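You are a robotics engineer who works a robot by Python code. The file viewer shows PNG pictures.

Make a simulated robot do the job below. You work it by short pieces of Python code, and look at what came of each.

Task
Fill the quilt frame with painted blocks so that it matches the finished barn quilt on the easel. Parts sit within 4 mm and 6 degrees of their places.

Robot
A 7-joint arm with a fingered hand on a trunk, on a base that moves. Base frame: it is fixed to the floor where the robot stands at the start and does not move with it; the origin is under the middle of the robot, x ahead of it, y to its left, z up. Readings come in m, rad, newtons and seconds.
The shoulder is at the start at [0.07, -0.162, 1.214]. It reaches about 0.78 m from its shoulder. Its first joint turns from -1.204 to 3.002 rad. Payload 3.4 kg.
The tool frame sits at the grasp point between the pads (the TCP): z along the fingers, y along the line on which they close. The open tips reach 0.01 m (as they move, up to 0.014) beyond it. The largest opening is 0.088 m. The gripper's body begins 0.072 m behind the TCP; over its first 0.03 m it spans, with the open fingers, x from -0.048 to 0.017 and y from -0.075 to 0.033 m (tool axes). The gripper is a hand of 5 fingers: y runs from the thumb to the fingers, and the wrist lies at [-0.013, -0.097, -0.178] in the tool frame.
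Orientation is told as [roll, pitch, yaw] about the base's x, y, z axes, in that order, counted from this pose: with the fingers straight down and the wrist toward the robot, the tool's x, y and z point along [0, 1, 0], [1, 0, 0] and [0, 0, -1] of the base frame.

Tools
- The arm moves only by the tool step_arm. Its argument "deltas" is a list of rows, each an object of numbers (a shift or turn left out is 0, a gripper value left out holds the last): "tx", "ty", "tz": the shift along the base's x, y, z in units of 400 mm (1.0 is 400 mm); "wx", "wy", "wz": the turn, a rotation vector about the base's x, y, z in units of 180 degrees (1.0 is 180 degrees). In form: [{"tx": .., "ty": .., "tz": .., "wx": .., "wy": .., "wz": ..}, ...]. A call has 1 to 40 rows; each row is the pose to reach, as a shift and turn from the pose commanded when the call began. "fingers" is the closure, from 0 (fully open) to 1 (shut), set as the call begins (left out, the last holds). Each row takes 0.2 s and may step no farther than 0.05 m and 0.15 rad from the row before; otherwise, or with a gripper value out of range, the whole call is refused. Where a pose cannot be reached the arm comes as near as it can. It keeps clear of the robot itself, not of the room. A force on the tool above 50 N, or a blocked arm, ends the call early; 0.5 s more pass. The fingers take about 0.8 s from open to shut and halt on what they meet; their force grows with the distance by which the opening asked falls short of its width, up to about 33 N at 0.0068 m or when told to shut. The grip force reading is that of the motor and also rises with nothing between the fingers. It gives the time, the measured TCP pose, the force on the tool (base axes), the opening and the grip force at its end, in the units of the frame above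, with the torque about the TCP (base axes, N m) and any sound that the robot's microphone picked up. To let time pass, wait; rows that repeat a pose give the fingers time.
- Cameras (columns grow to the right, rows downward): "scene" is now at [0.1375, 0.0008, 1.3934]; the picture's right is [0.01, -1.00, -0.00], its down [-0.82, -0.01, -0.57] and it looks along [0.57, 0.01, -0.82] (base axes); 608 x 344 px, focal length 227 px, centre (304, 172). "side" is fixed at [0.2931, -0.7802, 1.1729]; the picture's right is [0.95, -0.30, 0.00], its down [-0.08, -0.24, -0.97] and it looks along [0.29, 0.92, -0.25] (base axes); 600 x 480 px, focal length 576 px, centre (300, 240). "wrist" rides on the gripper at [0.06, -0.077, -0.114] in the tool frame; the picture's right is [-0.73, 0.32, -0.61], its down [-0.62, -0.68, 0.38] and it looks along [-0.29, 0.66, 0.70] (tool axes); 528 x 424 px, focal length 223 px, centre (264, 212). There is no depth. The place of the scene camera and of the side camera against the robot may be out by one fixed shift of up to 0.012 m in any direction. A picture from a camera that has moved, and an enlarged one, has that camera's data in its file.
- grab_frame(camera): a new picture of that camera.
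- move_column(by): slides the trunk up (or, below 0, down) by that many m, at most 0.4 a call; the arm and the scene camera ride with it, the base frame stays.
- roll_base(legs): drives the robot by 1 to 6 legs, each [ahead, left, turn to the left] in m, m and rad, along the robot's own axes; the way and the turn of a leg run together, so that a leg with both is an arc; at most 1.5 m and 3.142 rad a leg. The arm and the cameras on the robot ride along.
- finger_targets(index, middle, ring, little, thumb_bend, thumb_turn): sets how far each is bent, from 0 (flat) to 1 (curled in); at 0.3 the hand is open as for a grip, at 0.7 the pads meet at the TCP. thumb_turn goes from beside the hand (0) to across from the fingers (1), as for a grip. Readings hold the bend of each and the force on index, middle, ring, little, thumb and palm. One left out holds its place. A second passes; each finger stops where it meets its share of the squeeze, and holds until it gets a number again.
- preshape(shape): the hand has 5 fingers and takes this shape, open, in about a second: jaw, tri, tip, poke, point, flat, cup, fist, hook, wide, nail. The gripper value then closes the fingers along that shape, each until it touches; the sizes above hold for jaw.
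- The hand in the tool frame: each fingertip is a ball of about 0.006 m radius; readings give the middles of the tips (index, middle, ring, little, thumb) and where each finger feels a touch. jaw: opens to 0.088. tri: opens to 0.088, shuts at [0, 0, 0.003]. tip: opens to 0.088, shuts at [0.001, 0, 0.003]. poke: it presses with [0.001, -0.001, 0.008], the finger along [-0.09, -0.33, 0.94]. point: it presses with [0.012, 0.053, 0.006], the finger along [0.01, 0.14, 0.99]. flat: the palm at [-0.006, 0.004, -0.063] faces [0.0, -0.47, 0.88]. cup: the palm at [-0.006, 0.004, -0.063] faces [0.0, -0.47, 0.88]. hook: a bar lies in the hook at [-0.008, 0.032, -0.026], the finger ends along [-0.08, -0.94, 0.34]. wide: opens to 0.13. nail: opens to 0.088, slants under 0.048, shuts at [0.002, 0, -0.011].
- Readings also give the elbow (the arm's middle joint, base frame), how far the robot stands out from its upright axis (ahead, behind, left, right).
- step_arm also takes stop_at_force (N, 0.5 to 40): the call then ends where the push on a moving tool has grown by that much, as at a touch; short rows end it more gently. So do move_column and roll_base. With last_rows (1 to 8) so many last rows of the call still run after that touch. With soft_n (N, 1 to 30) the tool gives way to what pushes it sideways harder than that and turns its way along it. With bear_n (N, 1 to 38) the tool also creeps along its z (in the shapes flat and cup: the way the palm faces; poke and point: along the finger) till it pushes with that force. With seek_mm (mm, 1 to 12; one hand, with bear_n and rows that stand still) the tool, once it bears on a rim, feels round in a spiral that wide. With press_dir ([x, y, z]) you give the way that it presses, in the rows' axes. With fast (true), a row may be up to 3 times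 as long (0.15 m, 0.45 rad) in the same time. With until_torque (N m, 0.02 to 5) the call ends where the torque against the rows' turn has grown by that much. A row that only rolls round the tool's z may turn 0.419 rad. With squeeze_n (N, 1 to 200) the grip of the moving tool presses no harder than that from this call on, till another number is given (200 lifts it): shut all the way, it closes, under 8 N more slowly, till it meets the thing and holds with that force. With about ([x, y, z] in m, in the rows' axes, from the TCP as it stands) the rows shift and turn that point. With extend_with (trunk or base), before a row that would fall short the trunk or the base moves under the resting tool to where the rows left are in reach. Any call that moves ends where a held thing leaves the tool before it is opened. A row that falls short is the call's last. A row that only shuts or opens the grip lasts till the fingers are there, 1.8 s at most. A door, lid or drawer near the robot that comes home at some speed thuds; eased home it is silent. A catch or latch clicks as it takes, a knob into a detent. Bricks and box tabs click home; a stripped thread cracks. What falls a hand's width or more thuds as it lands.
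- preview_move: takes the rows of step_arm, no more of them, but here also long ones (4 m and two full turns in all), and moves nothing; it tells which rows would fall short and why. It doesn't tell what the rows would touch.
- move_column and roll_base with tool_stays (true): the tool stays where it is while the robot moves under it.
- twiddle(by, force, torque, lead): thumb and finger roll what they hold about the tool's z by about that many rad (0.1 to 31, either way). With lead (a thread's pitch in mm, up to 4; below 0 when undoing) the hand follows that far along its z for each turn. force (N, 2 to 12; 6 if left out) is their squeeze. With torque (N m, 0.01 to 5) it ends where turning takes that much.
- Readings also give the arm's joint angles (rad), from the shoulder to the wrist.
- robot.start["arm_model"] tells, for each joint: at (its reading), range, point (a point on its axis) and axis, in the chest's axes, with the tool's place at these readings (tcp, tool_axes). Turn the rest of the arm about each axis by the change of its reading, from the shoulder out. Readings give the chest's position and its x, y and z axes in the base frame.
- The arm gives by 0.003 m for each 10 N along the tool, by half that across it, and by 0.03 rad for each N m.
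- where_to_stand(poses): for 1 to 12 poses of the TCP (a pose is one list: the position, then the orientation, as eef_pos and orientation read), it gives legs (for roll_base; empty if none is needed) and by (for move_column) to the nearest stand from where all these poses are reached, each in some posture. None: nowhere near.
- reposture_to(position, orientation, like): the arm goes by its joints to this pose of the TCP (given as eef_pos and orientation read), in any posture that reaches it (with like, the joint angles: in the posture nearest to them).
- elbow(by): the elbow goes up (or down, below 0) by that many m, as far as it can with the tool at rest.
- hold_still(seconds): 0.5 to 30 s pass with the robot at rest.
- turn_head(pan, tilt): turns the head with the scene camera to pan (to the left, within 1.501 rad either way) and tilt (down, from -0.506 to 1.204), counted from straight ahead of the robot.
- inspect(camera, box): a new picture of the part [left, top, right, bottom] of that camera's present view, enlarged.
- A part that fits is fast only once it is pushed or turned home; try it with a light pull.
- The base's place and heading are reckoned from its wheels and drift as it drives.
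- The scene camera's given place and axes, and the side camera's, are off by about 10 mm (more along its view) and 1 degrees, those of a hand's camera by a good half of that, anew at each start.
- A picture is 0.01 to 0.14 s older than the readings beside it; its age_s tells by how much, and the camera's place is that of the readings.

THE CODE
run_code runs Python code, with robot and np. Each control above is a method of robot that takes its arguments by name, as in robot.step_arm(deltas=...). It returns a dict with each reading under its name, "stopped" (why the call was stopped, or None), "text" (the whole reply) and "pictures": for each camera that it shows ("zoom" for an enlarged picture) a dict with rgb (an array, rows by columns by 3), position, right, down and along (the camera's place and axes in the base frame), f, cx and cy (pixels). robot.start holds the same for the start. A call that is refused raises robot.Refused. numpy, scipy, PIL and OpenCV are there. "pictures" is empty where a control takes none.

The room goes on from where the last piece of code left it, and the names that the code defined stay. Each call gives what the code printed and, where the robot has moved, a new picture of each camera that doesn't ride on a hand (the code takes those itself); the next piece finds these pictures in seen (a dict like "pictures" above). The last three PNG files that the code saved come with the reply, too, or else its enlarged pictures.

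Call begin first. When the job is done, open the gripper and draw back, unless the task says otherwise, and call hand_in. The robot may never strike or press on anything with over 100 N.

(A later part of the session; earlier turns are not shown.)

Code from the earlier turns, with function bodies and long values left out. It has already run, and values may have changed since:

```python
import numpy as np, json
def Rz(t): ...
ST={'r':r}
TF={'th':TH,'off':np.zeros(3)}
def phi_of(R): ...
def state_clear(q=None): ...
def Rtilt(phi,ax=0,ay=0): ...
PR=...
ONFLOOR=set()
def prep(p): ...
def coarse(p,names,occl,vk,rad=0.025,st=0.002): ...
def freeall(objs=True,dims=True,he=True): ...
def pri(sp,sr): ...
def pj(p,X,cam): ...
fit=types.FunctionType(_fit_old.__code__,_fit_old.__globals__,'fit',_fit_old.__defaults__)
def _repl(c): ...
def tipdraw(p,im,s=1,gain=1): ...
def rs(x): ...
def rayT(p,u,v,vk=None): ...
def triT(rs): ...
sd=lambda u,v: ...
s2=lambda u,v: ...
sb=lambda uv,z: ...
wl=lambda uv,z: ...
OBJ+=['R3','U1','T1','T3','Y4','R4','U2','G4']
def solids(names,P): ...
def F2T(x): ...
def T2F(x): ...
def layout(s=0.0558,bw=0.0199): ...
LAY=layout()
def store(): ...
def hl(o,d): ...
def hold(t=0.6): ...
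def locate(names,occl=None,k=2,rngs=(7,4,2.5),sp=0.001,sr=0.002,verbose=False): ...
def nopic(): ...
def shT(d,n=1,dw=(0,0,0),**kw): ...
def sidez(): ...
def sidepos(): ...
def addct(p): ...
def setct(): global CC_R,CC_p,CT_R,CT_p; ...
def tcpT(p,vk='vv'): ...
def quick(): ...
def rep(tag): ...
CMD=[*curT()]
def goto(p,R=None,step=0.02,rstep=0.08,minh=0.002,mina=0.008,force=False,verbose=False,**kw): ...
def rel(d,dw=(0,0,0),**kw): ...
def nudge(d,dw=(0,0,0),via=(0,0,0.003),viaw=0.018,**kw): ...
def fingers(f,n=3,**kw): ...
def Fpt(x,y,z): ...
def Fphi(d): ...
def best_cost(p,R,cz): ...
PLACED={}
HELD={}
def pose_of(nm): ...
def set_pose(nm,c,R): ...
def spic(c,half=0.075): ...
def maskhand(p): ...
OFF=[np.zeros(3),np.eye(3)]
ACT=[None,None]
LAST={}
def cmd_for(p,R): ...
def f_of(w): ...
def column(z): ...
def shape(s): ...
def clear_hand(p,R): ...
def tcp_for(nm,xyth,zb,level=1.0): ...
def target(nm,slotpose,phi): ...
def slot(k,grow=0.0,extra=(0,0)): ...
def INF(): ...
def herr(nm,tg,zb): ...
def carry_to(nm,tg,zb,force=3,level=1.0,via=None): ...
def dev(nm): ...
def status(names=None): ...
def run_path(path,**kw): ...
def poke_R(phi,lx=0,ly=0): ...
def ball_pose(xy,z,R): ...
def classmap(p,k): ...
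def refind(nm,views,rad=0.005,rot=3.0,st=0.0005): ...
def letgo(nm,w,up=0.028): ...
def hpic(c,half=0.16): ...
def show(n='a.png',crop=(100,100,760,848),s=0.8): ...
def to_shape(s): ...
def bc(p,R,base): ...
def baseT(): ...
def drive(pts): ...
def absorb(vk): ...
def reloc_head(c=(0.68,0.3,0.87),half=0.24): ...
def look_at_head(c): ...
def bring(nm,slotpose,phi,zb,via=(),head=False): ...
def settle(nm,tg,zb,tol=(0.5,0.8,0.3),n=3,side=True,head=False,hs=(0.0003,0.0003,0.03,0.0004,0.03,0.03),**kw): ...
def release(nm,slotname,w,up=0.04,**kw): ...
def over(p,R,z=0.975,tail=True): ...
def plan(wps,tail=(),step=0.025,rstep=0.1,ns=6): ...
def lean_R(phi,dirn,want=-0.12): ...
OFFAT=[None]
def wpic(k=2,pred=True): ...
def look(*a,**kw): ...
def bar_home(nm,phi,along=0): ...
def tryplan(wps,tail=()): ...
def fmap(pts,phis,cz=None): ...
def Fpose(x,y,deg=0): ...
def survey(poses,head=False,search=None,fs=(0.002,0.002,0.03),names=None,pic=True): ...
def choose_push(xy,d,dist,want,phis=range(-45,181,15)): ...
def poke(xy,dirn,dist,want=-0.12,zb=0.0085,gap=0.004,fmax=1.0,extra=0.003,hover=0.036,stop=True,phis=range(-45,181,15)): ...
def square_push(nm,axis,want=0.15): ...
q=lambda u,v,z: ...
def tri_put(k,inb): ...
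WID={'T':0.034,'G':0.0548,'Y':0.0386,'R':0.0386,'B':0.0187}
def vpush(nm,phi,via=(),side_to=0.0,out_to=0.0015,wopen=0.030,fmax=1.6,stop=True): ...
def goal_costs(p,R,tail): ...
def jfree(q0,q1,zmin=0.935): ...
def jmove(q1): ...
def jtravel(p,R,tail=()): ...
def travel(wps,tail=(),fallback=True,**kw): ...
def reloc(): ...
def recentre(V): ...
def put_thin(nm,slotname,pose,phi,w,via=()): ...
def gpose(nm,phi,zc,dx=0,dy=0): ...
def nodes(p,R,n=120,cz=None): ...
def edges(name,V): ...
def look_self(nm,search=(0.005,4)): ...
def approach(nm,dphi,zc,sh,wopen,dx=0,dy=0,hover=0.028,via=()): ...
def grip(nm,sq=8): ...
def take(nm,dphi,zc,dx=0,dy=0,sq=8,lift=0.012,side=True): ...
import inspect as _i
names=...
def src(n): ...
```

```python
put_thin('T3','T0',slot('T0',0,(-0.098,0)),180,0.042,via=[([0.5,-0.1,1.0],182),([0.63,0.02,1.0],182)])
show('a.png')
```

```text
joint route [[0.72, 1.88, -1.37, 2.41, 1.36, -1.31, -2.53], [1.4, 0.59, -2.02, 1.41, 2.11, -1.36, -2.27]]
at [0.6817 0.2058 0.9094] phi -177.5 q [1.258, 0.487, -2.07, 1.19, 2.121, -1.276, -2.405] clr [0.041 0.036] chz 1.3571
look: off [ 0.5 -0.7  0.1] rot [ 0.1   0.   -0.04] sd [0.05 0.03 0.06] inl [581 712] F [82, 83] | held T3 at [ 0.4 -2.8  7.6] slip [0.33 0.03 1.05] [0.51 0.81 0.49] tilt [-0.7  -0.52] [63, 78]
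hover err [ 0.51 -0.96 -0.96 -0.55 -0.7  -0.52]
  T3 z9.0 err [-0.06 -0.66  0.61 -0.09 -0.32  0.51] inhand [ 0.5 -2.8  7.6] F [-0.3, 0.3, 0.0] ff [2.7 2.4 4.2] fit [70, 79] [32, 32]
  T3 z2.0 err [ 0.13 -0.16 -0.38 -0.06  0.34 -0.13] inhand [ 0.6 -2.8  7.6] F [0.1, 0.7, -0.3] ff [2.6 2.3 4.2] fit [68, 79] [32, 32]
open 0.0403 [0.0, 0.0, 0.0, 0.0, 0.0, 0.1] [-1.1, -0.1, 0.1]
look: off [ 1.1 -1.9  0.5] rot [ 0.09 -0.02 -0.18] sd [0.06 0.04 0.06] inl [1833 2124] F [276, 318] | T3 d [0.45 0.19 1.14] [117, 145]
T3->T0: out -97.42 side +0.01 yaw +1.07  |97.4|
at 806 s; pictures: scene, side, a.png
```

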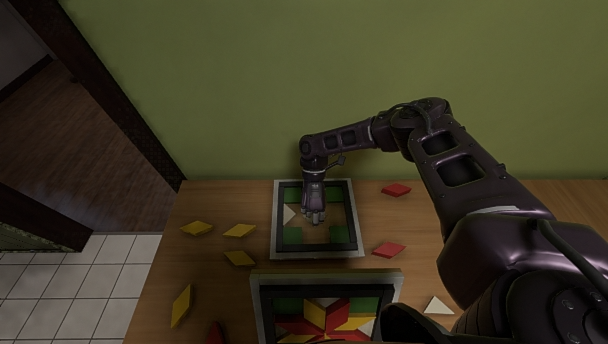

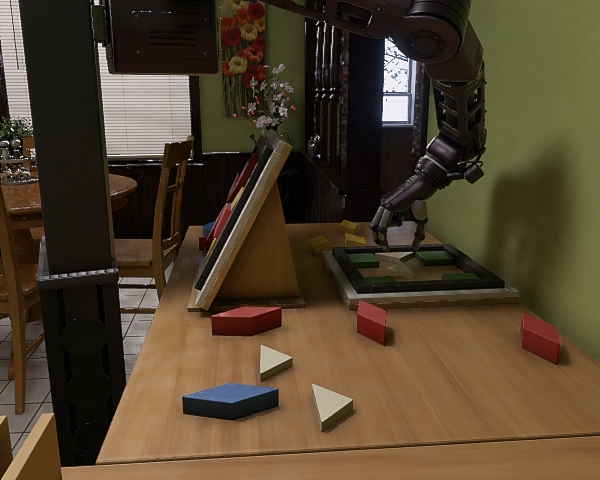

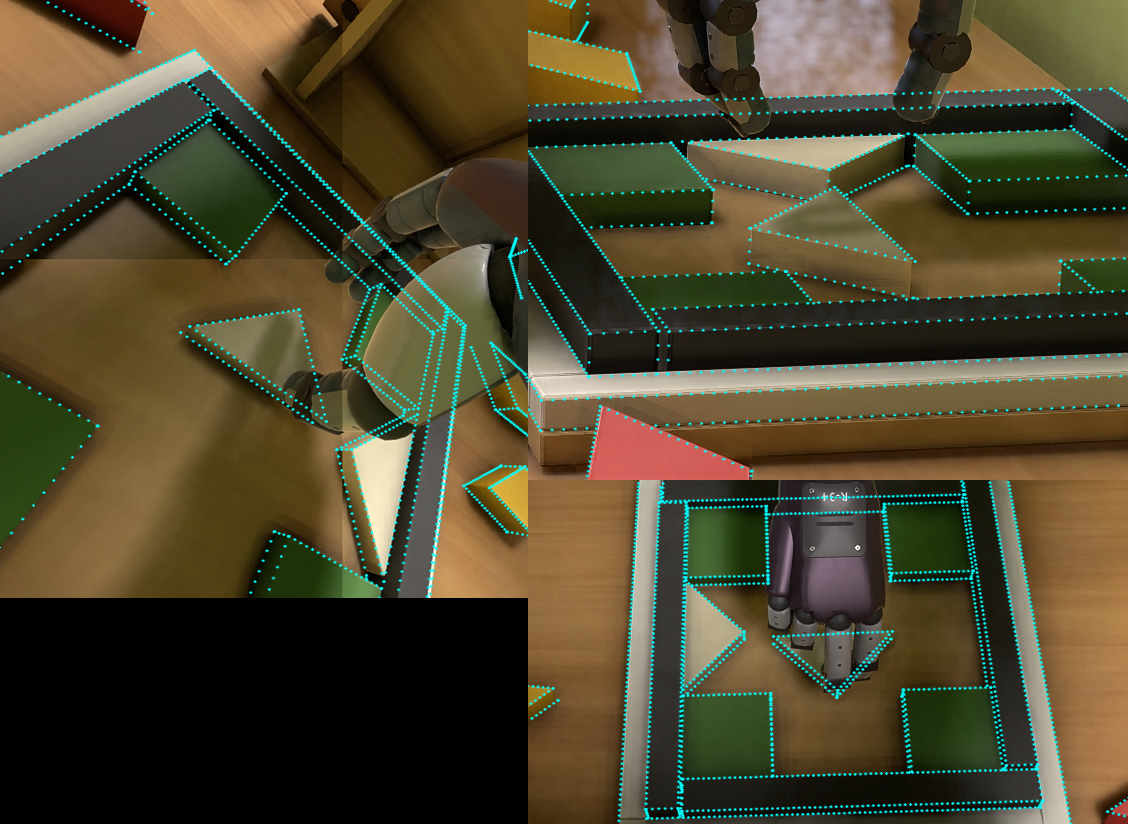

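```python
vpush('T3',90); show('a.png')
```

```text
vpush to 2.8 [(0.0, 0.0), (0.2, 0.1), (0.3, 0.4), (1.0, 0.7)]
T3->T0: out +1.30 side +0.56 yaw +0.05  |1.4|
B3->B0: out +0.42 side -2.32 yaw +0.06  |2.4|
at 833 s; pictures: scene, side, a.png
```

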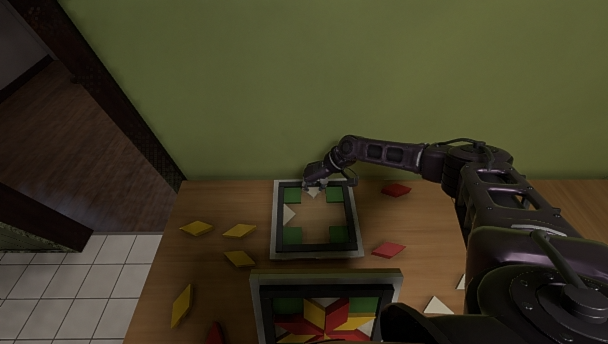

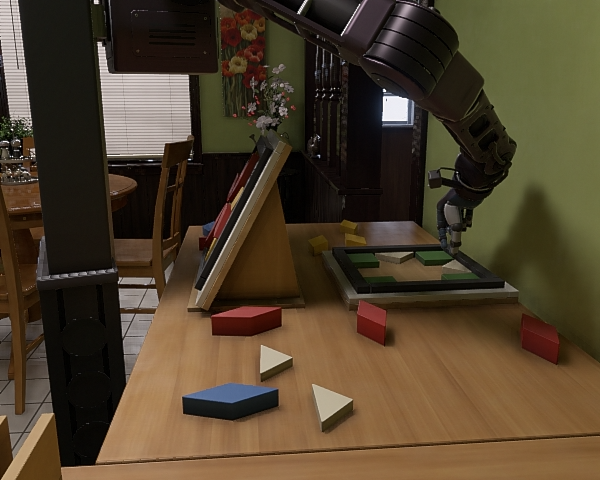

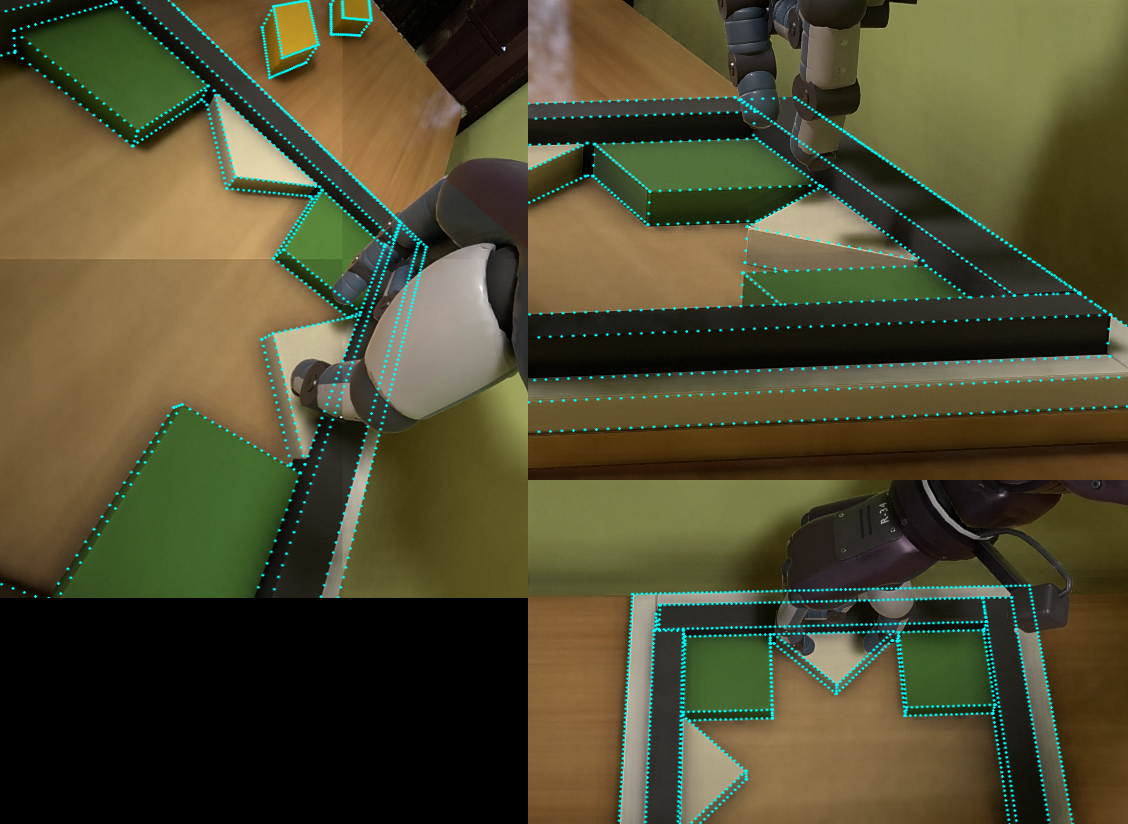

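```python
approach('T1',0,0.0085,'tri',0.046,via=[([0.62,0.0,1.0],20)]); show('a.png')
```

```text
self T1 d [-0.24 -0.82  0.19] [52, 52] 
open 0.0451 q [-0.855, 1.473, -0.92, 2.112, -0.939, -1.121, 2.513] clr [0.07  0.131]
at 847 s; pictures: scene, side, a.png
```

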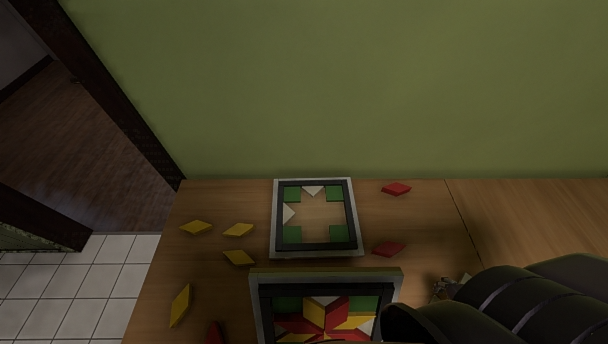

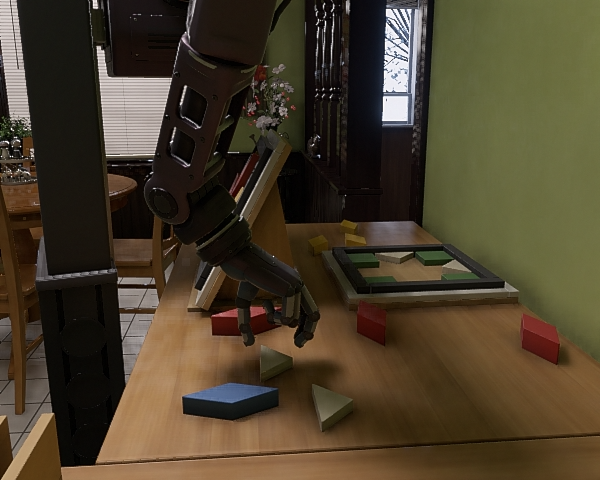

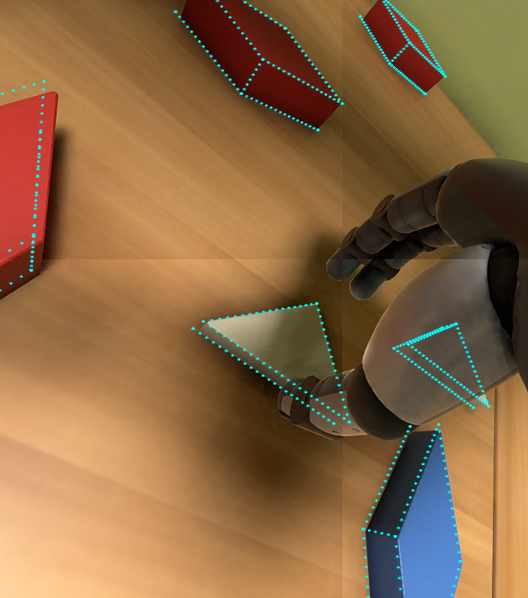

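```python
take('T1',0,0.0085,sq=5,dx=-0.0003); show('a.png')
```

```text
STOPPED: stopped in row 1: the force on the tool changed by as much as was asked; the commanded pose now lies on the ro
table felt at step 1 [0.0, 0.1, 0.1, 0.0, 1.3, 0.0]
grip: opening 0.0312 force 5.0 [1.9, 1.8, 0.1, 0.1, 4.1, 0.0] F [0.28, -0.22, 0.57]
self T1 d [ 0.72 -0.09 -0.89] [32, 32] 
in hand [ 0.5 -2.9  6.4] yaw -0.70
self T1 held at [ 0.6 -2.9  6.4] tilt [ 0.09 -0.46] [32, 32] 
lifted: opening 0.0312 [1.9, 1.8, 0.0, 0.1, 3.5, 0.1] ['touch: [[0.0049, 0.0185, 0.0036], [-0.0041, 0.0174, 0.0029], -, -, [0.0, -0.0164, 0.0027]]']
at 854 s; pictures: scene, side, a.png
```

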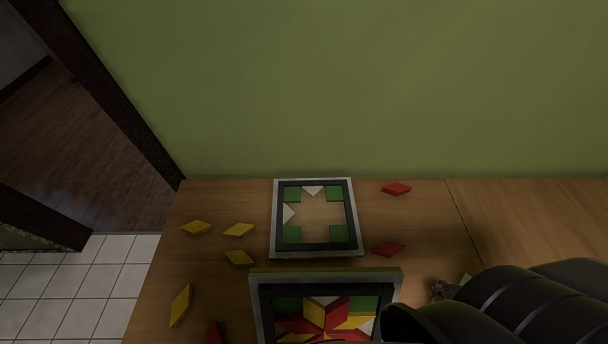

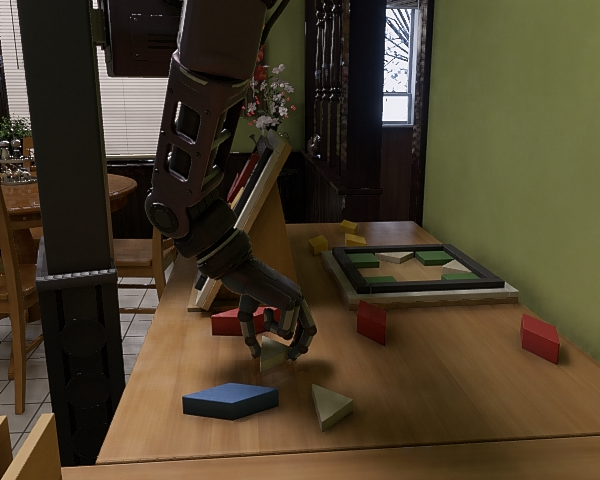

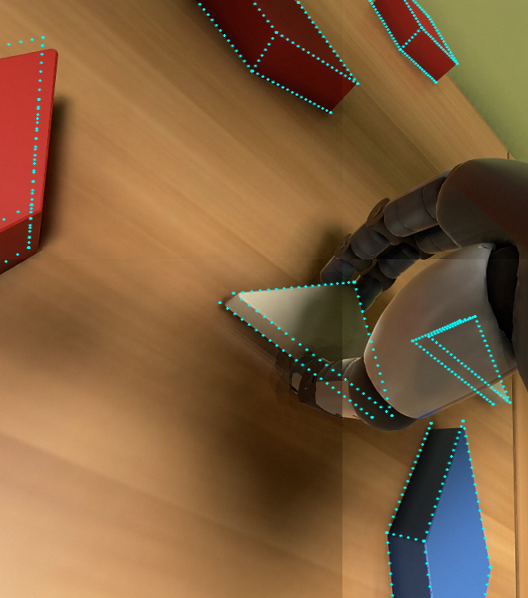

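```python
put_thin('T1','T2',slot('T2',0,(-0.055,0)),0,0.042,via=[([0.62,0.0,1.0],0)])
show('a.png')
```

```text
joint route [[0.79, 1.54, -1.55, 2.26, -0.61, -1.31, 2.56], [1.45, 0.66, -2.34, 2.19, 0.35, -1.38, 2.23]]
at [0.6775 0.206  0.9102] phi 2.2 q [1.265, 0.602, -2.328, 1.988, 0.239, -1.304, 2.269] clr [0.046 0.041] chz 1.364
look: off [ 1.1 -0.5  0.5] rot [-0.08  0.18 -0.21] sd [0.04 0.03 0.06] inl [632 698] F [63, 64] | held T1 at [ 0.5 -2.5  7.1] slip [-0.11  0.36  0.72] [ 0.71 -1.82  0.35] tilt [-1.92  0.81] [62, 71]
hover err [ 1.43 -0.61 -0.23 -0.56 -1.92  0.81]
  T1 z9.0 err [-0.15  0.17 -0.21 -0.09 -0.32  0.27] inhand [ 0.5 -2.6  7.1] F [0.0, -1.3, -0.2] ff [2.4 2.7 3.9] fit [69, 73] [42, 42]
  T1 z2.0 err [-0.37 -0.74  0.35 -0.13  0.03  0.31] inhand [ 0.4 -2.5  7. ] F [0.0, -0.4, -1.4] ff [2.4 2.8 4. ] fit [65, 69] [40, 42]
open 0.0407 [0.0, 0.0, 0.0, 0.0, 0.0, 0.1] [0.2, -0.4, -0.6]
look: off [ 0.4 -0.1  0.2] rot [ 0.27  0.24 -0.29] sd [0.04 0.04 0.06] inl [1669 1855] F [254, 296] | T1 d [-0.42  0.57  0.56] [96, 112]
T1->T2: out -54.20 side +0.15 yaw +0.43  |54.2|
at 877 s; pictures: scene, side, a.png
```

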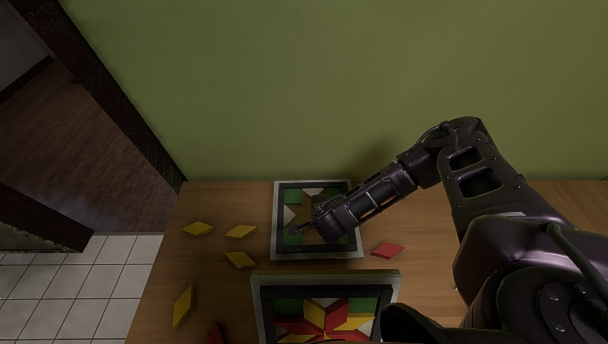

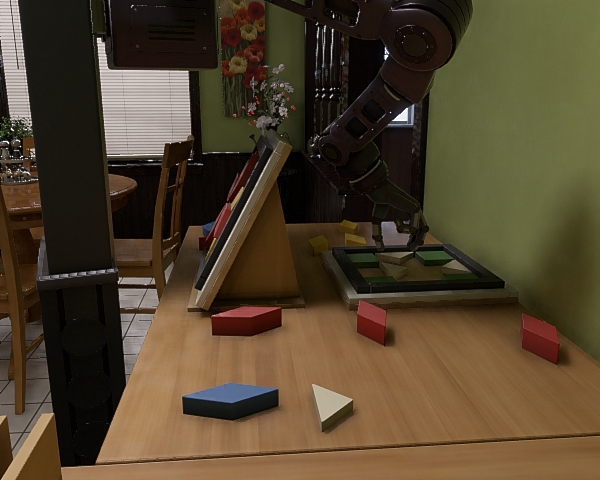

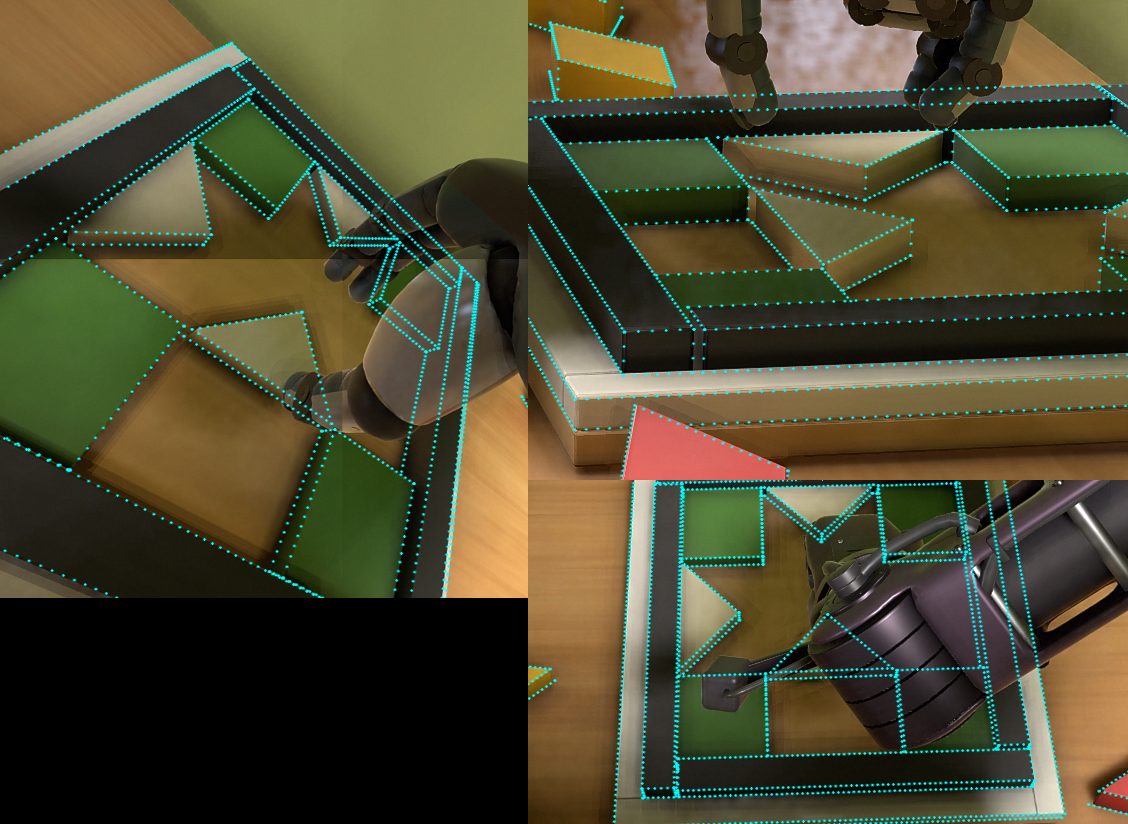

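```python
vpush('T1',90); show('a.png')
```

```text
vpush to 5.0 [(0.1, 0.1), (0.1, 0.0), (0.0, 0.2), (0.3, 0.5), (0.5, 0.9), (0.8, 1.3)]
T1->T2: out +1.64 side +0.05 yaw -0.02  |1.6|
B2->B2: out +0.96 side -0.58 yaw +0.02  |1.1|
at 903 s; pictures: scene, side, a.png
```

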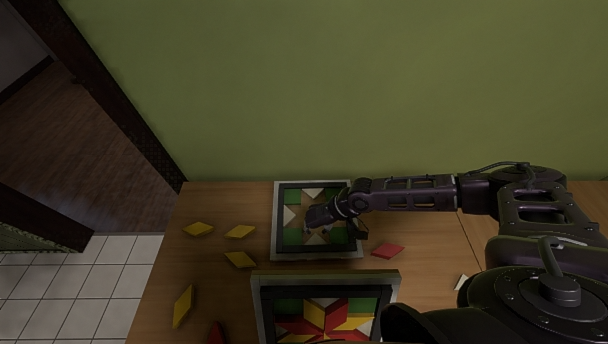

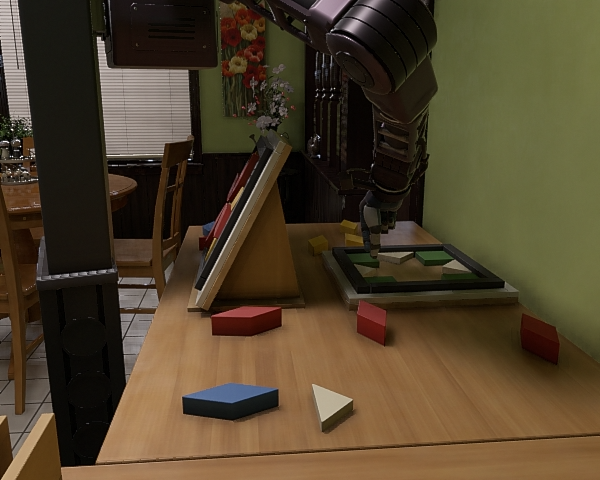

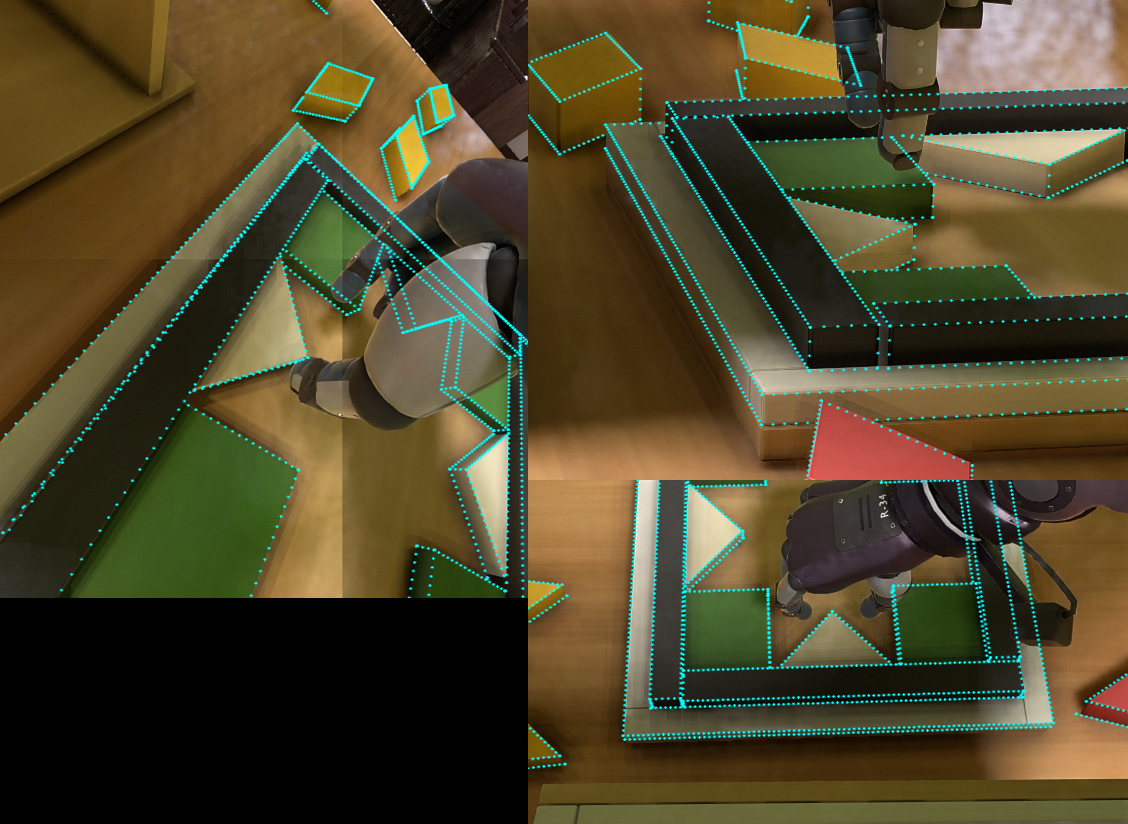

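```python
approach('T2',0,0.0085,'tri',0.046,via=[([0.62,0.0,1.0],20)]); show('a.png')
```

```text
joint route [[0.97, 1.55, -1.97, 2.13, 1.29, -0.11, -0.41], [0.99, 2.01, -2.37, 1.97, 1.91, 0.45, -0.42]]
self T2 d [-1.64 -0.81  0.11] [51, 51] 
open 0.0444 q [0.714, 1.576, -2.442, 1.733, 1.977, 0.86, -0.19] clr [0.169 0.203]
at 913 s; pictures: scene, side, a.png
```

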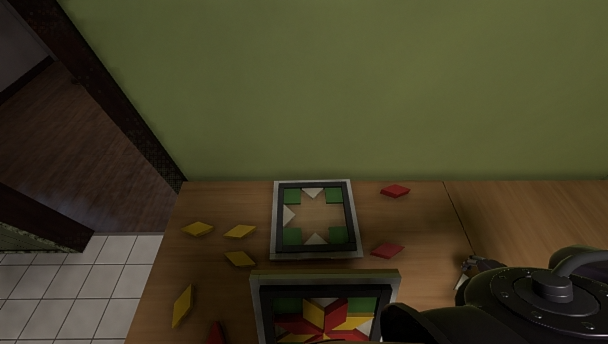

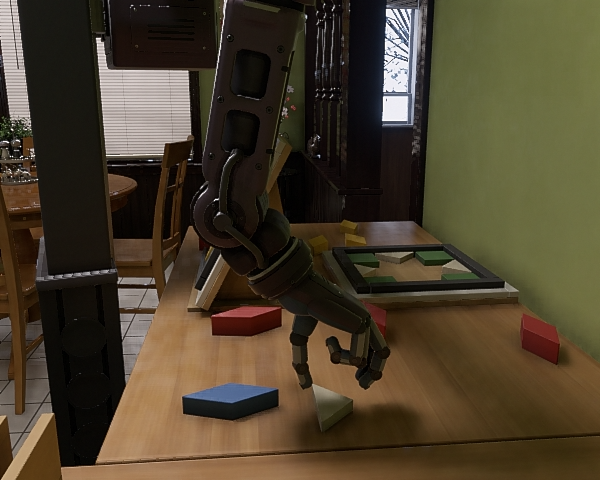

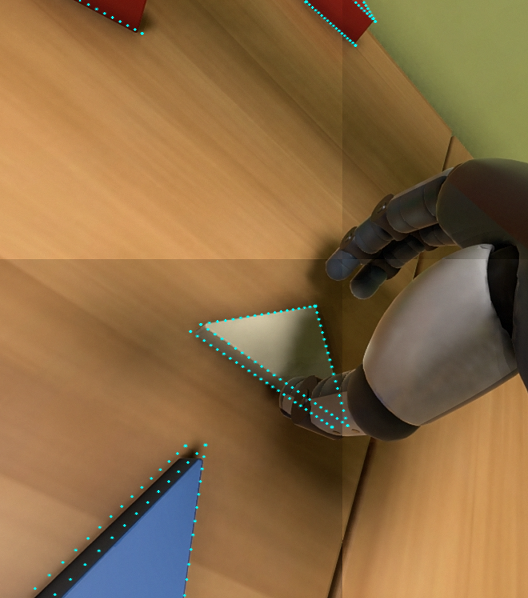

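```python
take('T2',0,0.0085,sq=5,dx=-0.0003); show('a.png')
```

```text
table felt at step 1 [0.6, 0.0, 0.0, 0.0, 0.1, 0.1]
grip: opening 0.0296 force 4.5 [5.5, 1.9, 0.1, 0.1, 4.5, 0.0] F [-0.2, -1.12, 3.41]
self T2 d [-0.19 -0.28 -0.34] [32, 32] 
in hand [ 0.2 -3.8  5.9] yaw -0.21
self T2 held at [ 0.5 -3.7  5.9] tilt [-0.72  0.01] [33, 33] 
lifted: opening 0.0291 [2.1, 2.1, 0.0, 0.1, 4.0, 0.0] ['touch: [[0.005, 0.018, 0.0033], [-0.0044, 0.0177, 0.0034], -, -, [0.0, -0.0159, 0.0016]]']
at 919 s; pictures: scene, side, a.png
```

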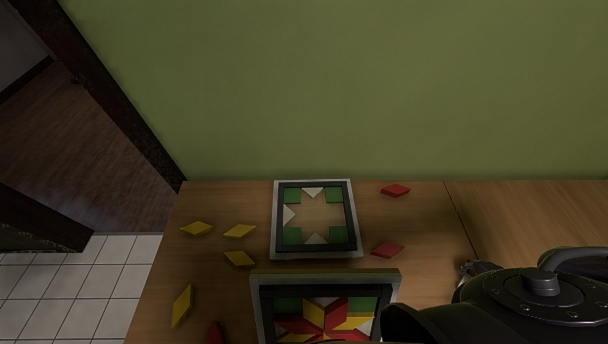

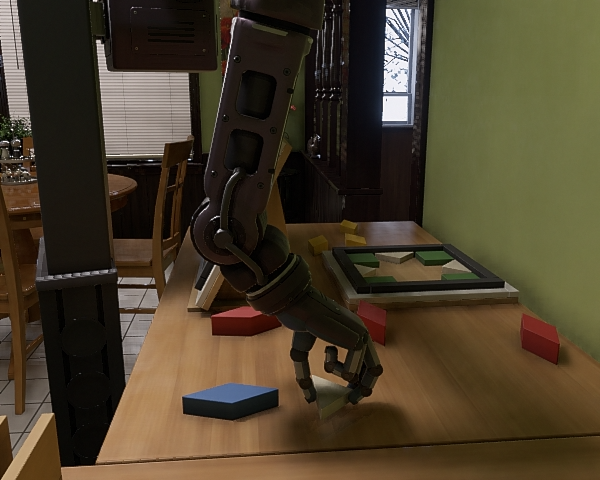

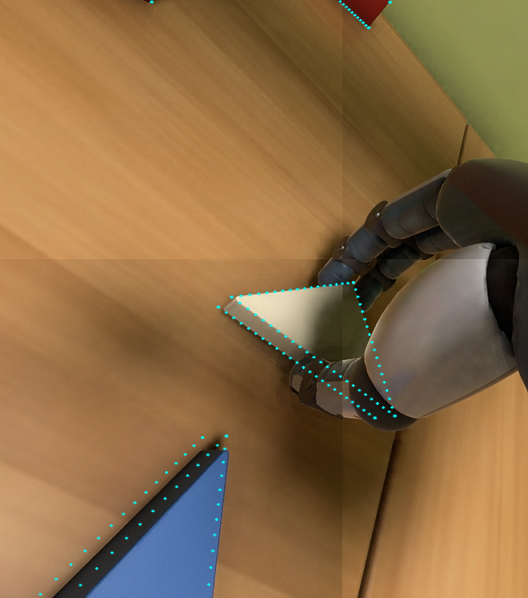

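```python
put_thin('T2','T3',slot('T3',0,(-0.027,0)),90,0.041,via=[([0.62,-0.03,1.0],45)])
show('a.png')
```

```text
at [0.7031 0.1544 0.9074] phi 91.1 q [0.461, 0.953, -0.984, 1.58, 1.573, -0.782, -1.091] clr [0.106 0.102] chz 1.3655
look: off [-0.4 -1.  -0.3] rot [ 0.01 -0.2  -0.25] sd [0.04 0.03 0.06] inl [724 804] F [136, 137] | held T2 at [ 0.3 -3.7  6.6] slip [-0.16  0.04  0.72] [-0.89  0.04  1.13] tilt [ 0.92 -0.16] [88, 90]
hover err [-0.19 -1.   -1.04 -1.35  0.92 -0.16]
  T2 z9.0 err [ 0.05 -0.87 -0.11 -0.06  0.09 -0.45] inhand [ 0.3 -3.7  6.7] F [0.0, 0.5, -0.5] ff [3.1 2.7 4.1] fit [60, 60] [102, 106]
  T2 z2.0 err [ 0.67  0.98  1.56  1.55 -1.03  0.55] inhand [ 0.2 -3.6  6.2] F [0.2, -0.1, 0.6] ff [2.9 3.2 4.3] fit [49, 59] [93, 100]
open 0.0395 [0.0, 0.0, 0.1, 0.0, 0.0, 0.0] [0.5, -0.7, -1.1]
look: off [-0.3 -0.7  0.3] rot [ 0.18 -0.13  0.1 ] sd [0.04 0.03 0.06] inl [1983 2170] F [307, 355] | T2 d [ 0.35 -0.12  0.51] [129, 143]
T2->T3: out -27.82 side +1.04 yaw +2.05  |27.8|
at 938 s; pictures: scene, side, a.png
```

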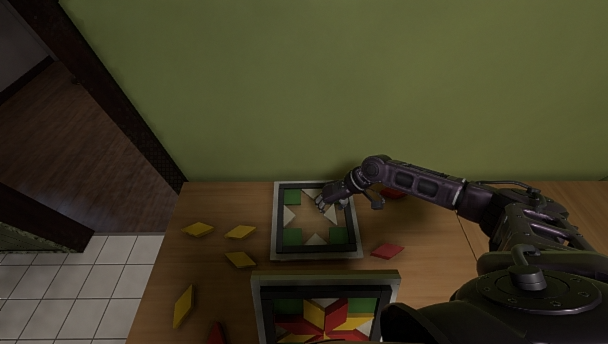

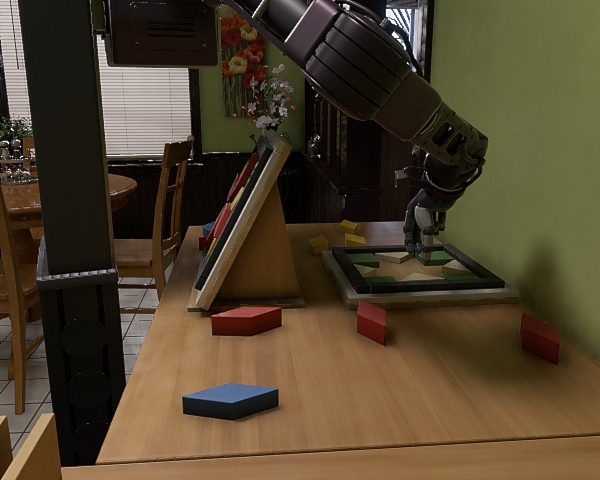

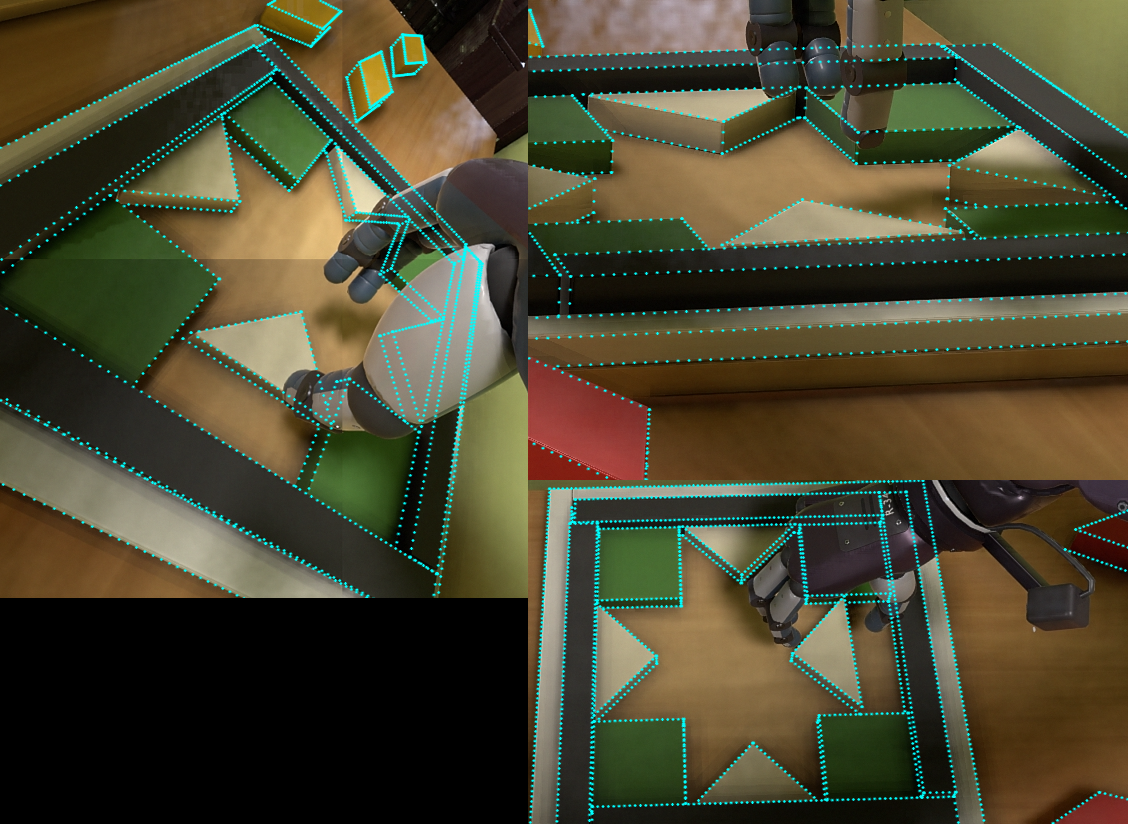

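```python
vpush('T2',0); show('a.png')
```

```text
vpush to 3.9 [(0.0, 0.1), (0.0, 0.1), (0.4, 0.2), (0.6, 0.6), (1.3, 0.7)]
T2->T3: out +1.48 side +0.19 yaw +0.13  |1.5|
B1->B3: out +0.83 side -0.04 yaw +0.06  |0.8|
at 961 s; pictures: scene, side, a.png
```

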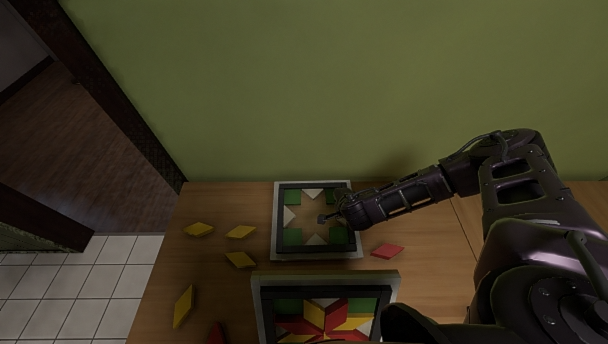

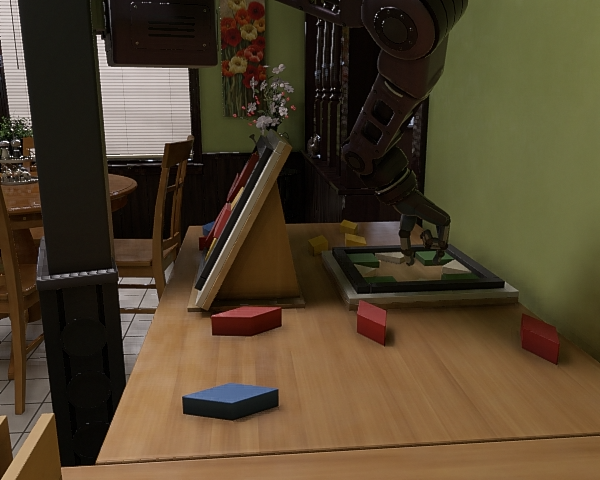

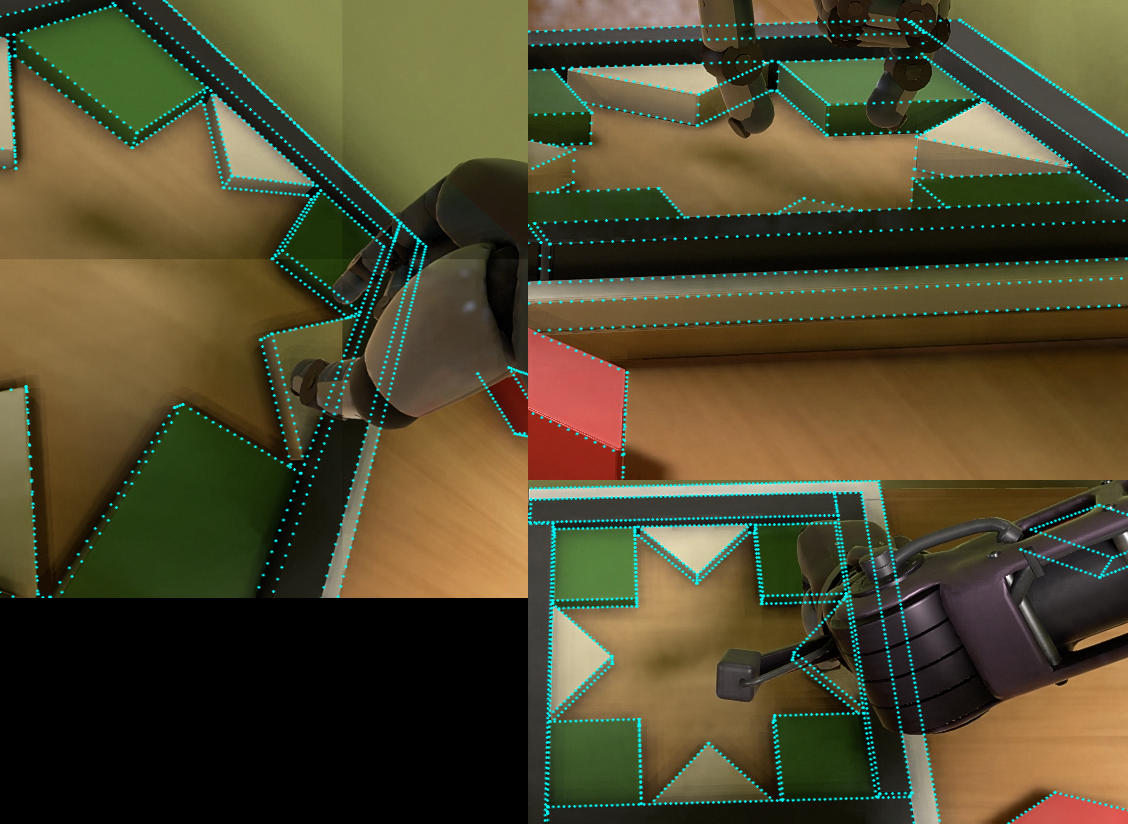

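```python
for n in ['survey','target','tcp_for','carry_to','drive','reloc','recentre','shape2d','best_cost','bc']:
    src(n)
V=survey([([0.70,0.22,1.04],Rtilt(85,18,0)),([0.74,0.14,1.03],Rtilt(20,15,10))],head=True)
print({k:np.round(v*[1000,1000,57.2958],2).tolist() for k,v in LAY.items()})
```

```text
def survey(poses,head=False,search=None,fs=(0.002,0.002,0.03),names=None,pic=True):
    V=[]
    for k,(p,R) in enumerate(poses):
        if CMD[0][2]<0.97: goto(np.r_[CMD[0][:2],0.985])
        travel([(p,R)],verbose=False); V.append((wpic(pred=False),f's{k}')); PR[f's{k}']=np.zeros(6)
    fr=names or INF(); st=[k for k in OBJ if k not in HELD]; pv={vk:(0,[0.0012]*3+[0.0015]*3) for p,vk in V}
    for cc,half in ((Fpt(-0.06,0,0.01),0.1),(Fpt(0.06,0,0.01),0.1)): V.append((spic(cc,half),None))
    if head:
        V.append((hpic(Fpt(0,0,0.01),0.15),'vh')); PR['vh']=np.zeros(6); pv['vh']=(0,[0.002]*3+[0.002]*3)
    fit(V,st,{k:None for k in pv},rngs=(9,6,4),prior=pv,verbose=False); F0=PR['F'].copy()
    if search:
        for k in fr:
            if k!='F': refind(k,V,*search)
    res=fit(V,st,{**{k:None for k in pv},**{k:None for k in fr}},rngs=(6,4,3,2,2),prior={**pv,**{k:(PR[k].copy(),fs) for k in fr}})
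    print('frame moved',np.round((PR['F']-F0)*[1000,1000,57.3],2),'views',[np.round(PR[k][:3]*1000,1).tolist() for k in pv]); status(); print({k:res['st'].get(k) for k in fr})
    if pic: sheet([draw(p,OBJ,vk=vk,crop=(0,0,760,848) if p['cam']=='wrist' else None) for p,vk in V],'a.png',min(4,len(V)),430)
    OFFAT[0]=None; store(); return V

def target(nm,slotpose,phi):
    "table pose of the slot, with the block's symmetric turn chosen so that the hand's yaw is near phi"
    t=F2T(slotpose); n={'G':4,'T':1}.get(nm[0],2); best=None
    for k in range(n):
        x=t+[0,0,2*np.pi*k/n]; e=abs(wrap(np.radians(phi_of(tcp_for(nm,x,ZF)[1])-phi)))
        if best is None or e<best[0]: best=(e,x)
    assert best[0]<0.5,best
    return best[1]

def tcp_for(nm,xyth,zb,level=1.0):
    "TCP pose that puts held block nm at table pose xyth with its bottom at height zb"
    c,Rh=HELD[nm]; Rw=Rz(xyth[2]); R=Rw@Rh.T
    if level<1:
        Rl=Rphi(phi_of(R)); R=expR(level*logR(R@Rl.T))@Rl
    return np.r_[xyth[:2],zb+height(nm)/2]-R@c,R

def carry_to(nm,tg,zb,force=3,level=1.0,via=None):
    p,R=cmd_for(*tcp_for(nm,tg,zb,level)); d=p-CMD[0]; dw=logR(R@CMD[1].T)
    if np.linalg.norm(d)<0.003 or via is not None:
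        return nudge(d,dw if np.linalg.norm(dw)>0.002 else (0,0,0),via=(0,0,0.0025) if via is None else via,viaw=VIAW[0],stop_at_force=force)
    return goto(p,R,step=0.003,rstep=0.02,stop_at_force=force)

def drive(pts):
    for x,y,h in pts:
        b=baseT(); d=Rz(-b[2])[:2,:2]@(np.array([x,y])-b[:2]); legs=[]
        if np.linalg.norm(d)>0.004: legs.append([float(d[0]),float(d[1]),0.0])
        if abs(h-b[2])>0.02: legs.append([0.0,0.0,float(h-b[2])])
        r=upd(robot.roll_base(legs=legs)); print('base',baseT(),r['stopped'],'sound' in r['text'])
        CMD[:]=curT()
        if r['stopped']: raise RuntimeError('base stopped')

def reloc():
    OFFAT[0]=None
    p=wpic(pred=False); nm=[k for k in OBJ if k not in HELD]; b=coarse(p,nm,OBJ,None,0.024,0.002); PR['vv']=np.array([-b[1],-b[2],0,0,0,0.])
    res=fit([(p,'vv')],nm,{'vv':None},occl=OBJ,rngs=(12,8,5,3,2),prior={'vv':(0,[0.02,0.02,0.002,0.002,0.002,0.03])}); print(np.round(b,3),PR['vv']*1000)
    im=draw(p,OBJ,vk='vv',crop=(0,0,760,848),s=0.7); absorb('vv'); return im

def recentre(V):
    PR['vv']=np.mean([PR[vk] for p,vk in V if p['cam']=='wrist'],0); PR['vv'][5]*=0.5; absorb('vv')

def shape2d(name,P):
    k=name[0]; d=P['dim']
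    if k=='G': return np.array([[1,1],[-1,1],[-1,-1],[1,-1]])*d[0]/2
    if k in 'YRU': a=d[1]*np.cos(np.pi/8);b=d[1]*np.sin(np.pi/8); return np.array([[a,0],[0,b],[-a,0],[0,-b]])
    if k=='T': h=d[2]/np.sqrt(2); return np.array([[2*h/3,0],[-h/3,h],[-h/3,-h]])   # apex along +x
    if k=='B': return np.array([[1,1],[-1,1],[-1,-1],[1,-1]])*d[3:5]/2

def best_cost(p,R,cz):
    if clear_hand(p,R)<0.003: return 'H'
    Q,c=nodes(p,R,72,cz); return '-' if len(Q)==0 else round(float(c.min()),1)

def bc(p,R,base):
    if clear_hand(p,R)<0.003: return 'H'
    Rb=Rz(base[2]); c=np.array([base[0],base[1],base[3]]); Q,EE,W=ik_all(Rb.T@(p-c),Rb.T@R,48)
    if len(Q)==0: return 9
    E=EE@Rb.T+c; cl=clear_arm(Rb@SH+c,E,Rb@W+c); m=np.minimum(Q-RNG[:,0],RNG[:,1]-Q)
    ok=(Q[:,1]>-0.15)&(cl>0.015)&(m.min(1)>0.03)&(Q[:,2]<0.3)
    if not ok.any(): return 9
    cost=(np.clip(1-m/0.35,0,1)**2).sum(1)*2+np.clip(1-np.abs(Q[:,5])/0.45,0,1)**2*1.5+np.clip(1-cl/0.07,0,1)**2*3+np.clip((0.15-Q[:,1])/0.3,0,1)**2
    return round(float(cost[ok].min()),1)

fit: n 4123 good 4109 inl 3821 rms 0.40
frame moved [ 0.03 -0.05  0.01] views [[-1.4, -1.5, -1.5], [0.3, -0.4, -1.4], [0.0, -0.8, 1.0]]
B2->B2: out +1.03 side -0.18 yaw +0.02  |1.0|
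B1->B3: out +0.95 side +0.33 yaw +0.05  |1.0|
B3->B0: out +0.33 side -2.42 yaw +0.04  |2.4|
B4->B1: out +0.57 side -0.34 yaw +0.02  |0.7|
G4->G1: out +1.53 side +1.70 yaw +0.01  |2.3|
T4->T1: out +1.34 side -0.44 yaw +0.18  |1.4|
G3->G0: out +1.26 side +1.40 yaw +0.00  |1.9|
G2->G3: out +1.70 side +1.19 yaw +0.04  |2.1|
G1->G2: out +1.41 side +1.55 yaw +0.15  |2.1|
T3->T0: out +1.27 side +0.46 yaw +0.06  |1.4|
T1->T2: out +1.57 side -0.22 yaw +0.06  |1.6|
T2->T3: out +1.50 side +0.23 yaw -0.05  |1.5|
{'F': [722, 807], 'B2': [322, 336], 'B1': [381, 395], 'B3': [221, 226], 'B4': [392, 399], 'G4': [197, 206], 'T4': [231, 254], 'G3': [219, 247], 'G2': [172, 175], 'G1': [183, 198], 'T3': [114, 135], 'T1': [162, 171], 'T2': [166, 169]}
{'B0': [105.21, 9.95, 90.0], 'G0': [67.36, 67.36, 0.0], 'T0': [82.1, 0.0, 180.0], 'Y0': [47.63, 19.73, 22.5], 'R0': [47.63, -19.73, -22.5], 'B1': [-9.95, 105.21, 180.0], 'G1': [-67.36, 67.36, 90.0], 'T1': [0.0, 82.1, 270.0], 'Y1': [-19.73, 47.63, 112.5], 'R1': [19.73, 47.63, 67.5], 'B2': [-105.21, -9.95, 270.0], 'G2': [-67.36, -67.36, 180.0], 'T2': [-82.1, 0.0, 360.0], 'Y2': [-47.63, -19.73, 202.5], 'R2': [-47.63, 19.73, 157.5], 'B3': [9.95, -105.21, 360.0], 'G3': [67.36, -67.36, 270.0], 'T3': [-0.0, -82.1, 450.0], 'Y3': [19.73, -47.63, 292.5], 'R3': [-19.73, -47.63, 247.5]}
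at 967 s; pictures: scene, side, a.png
```

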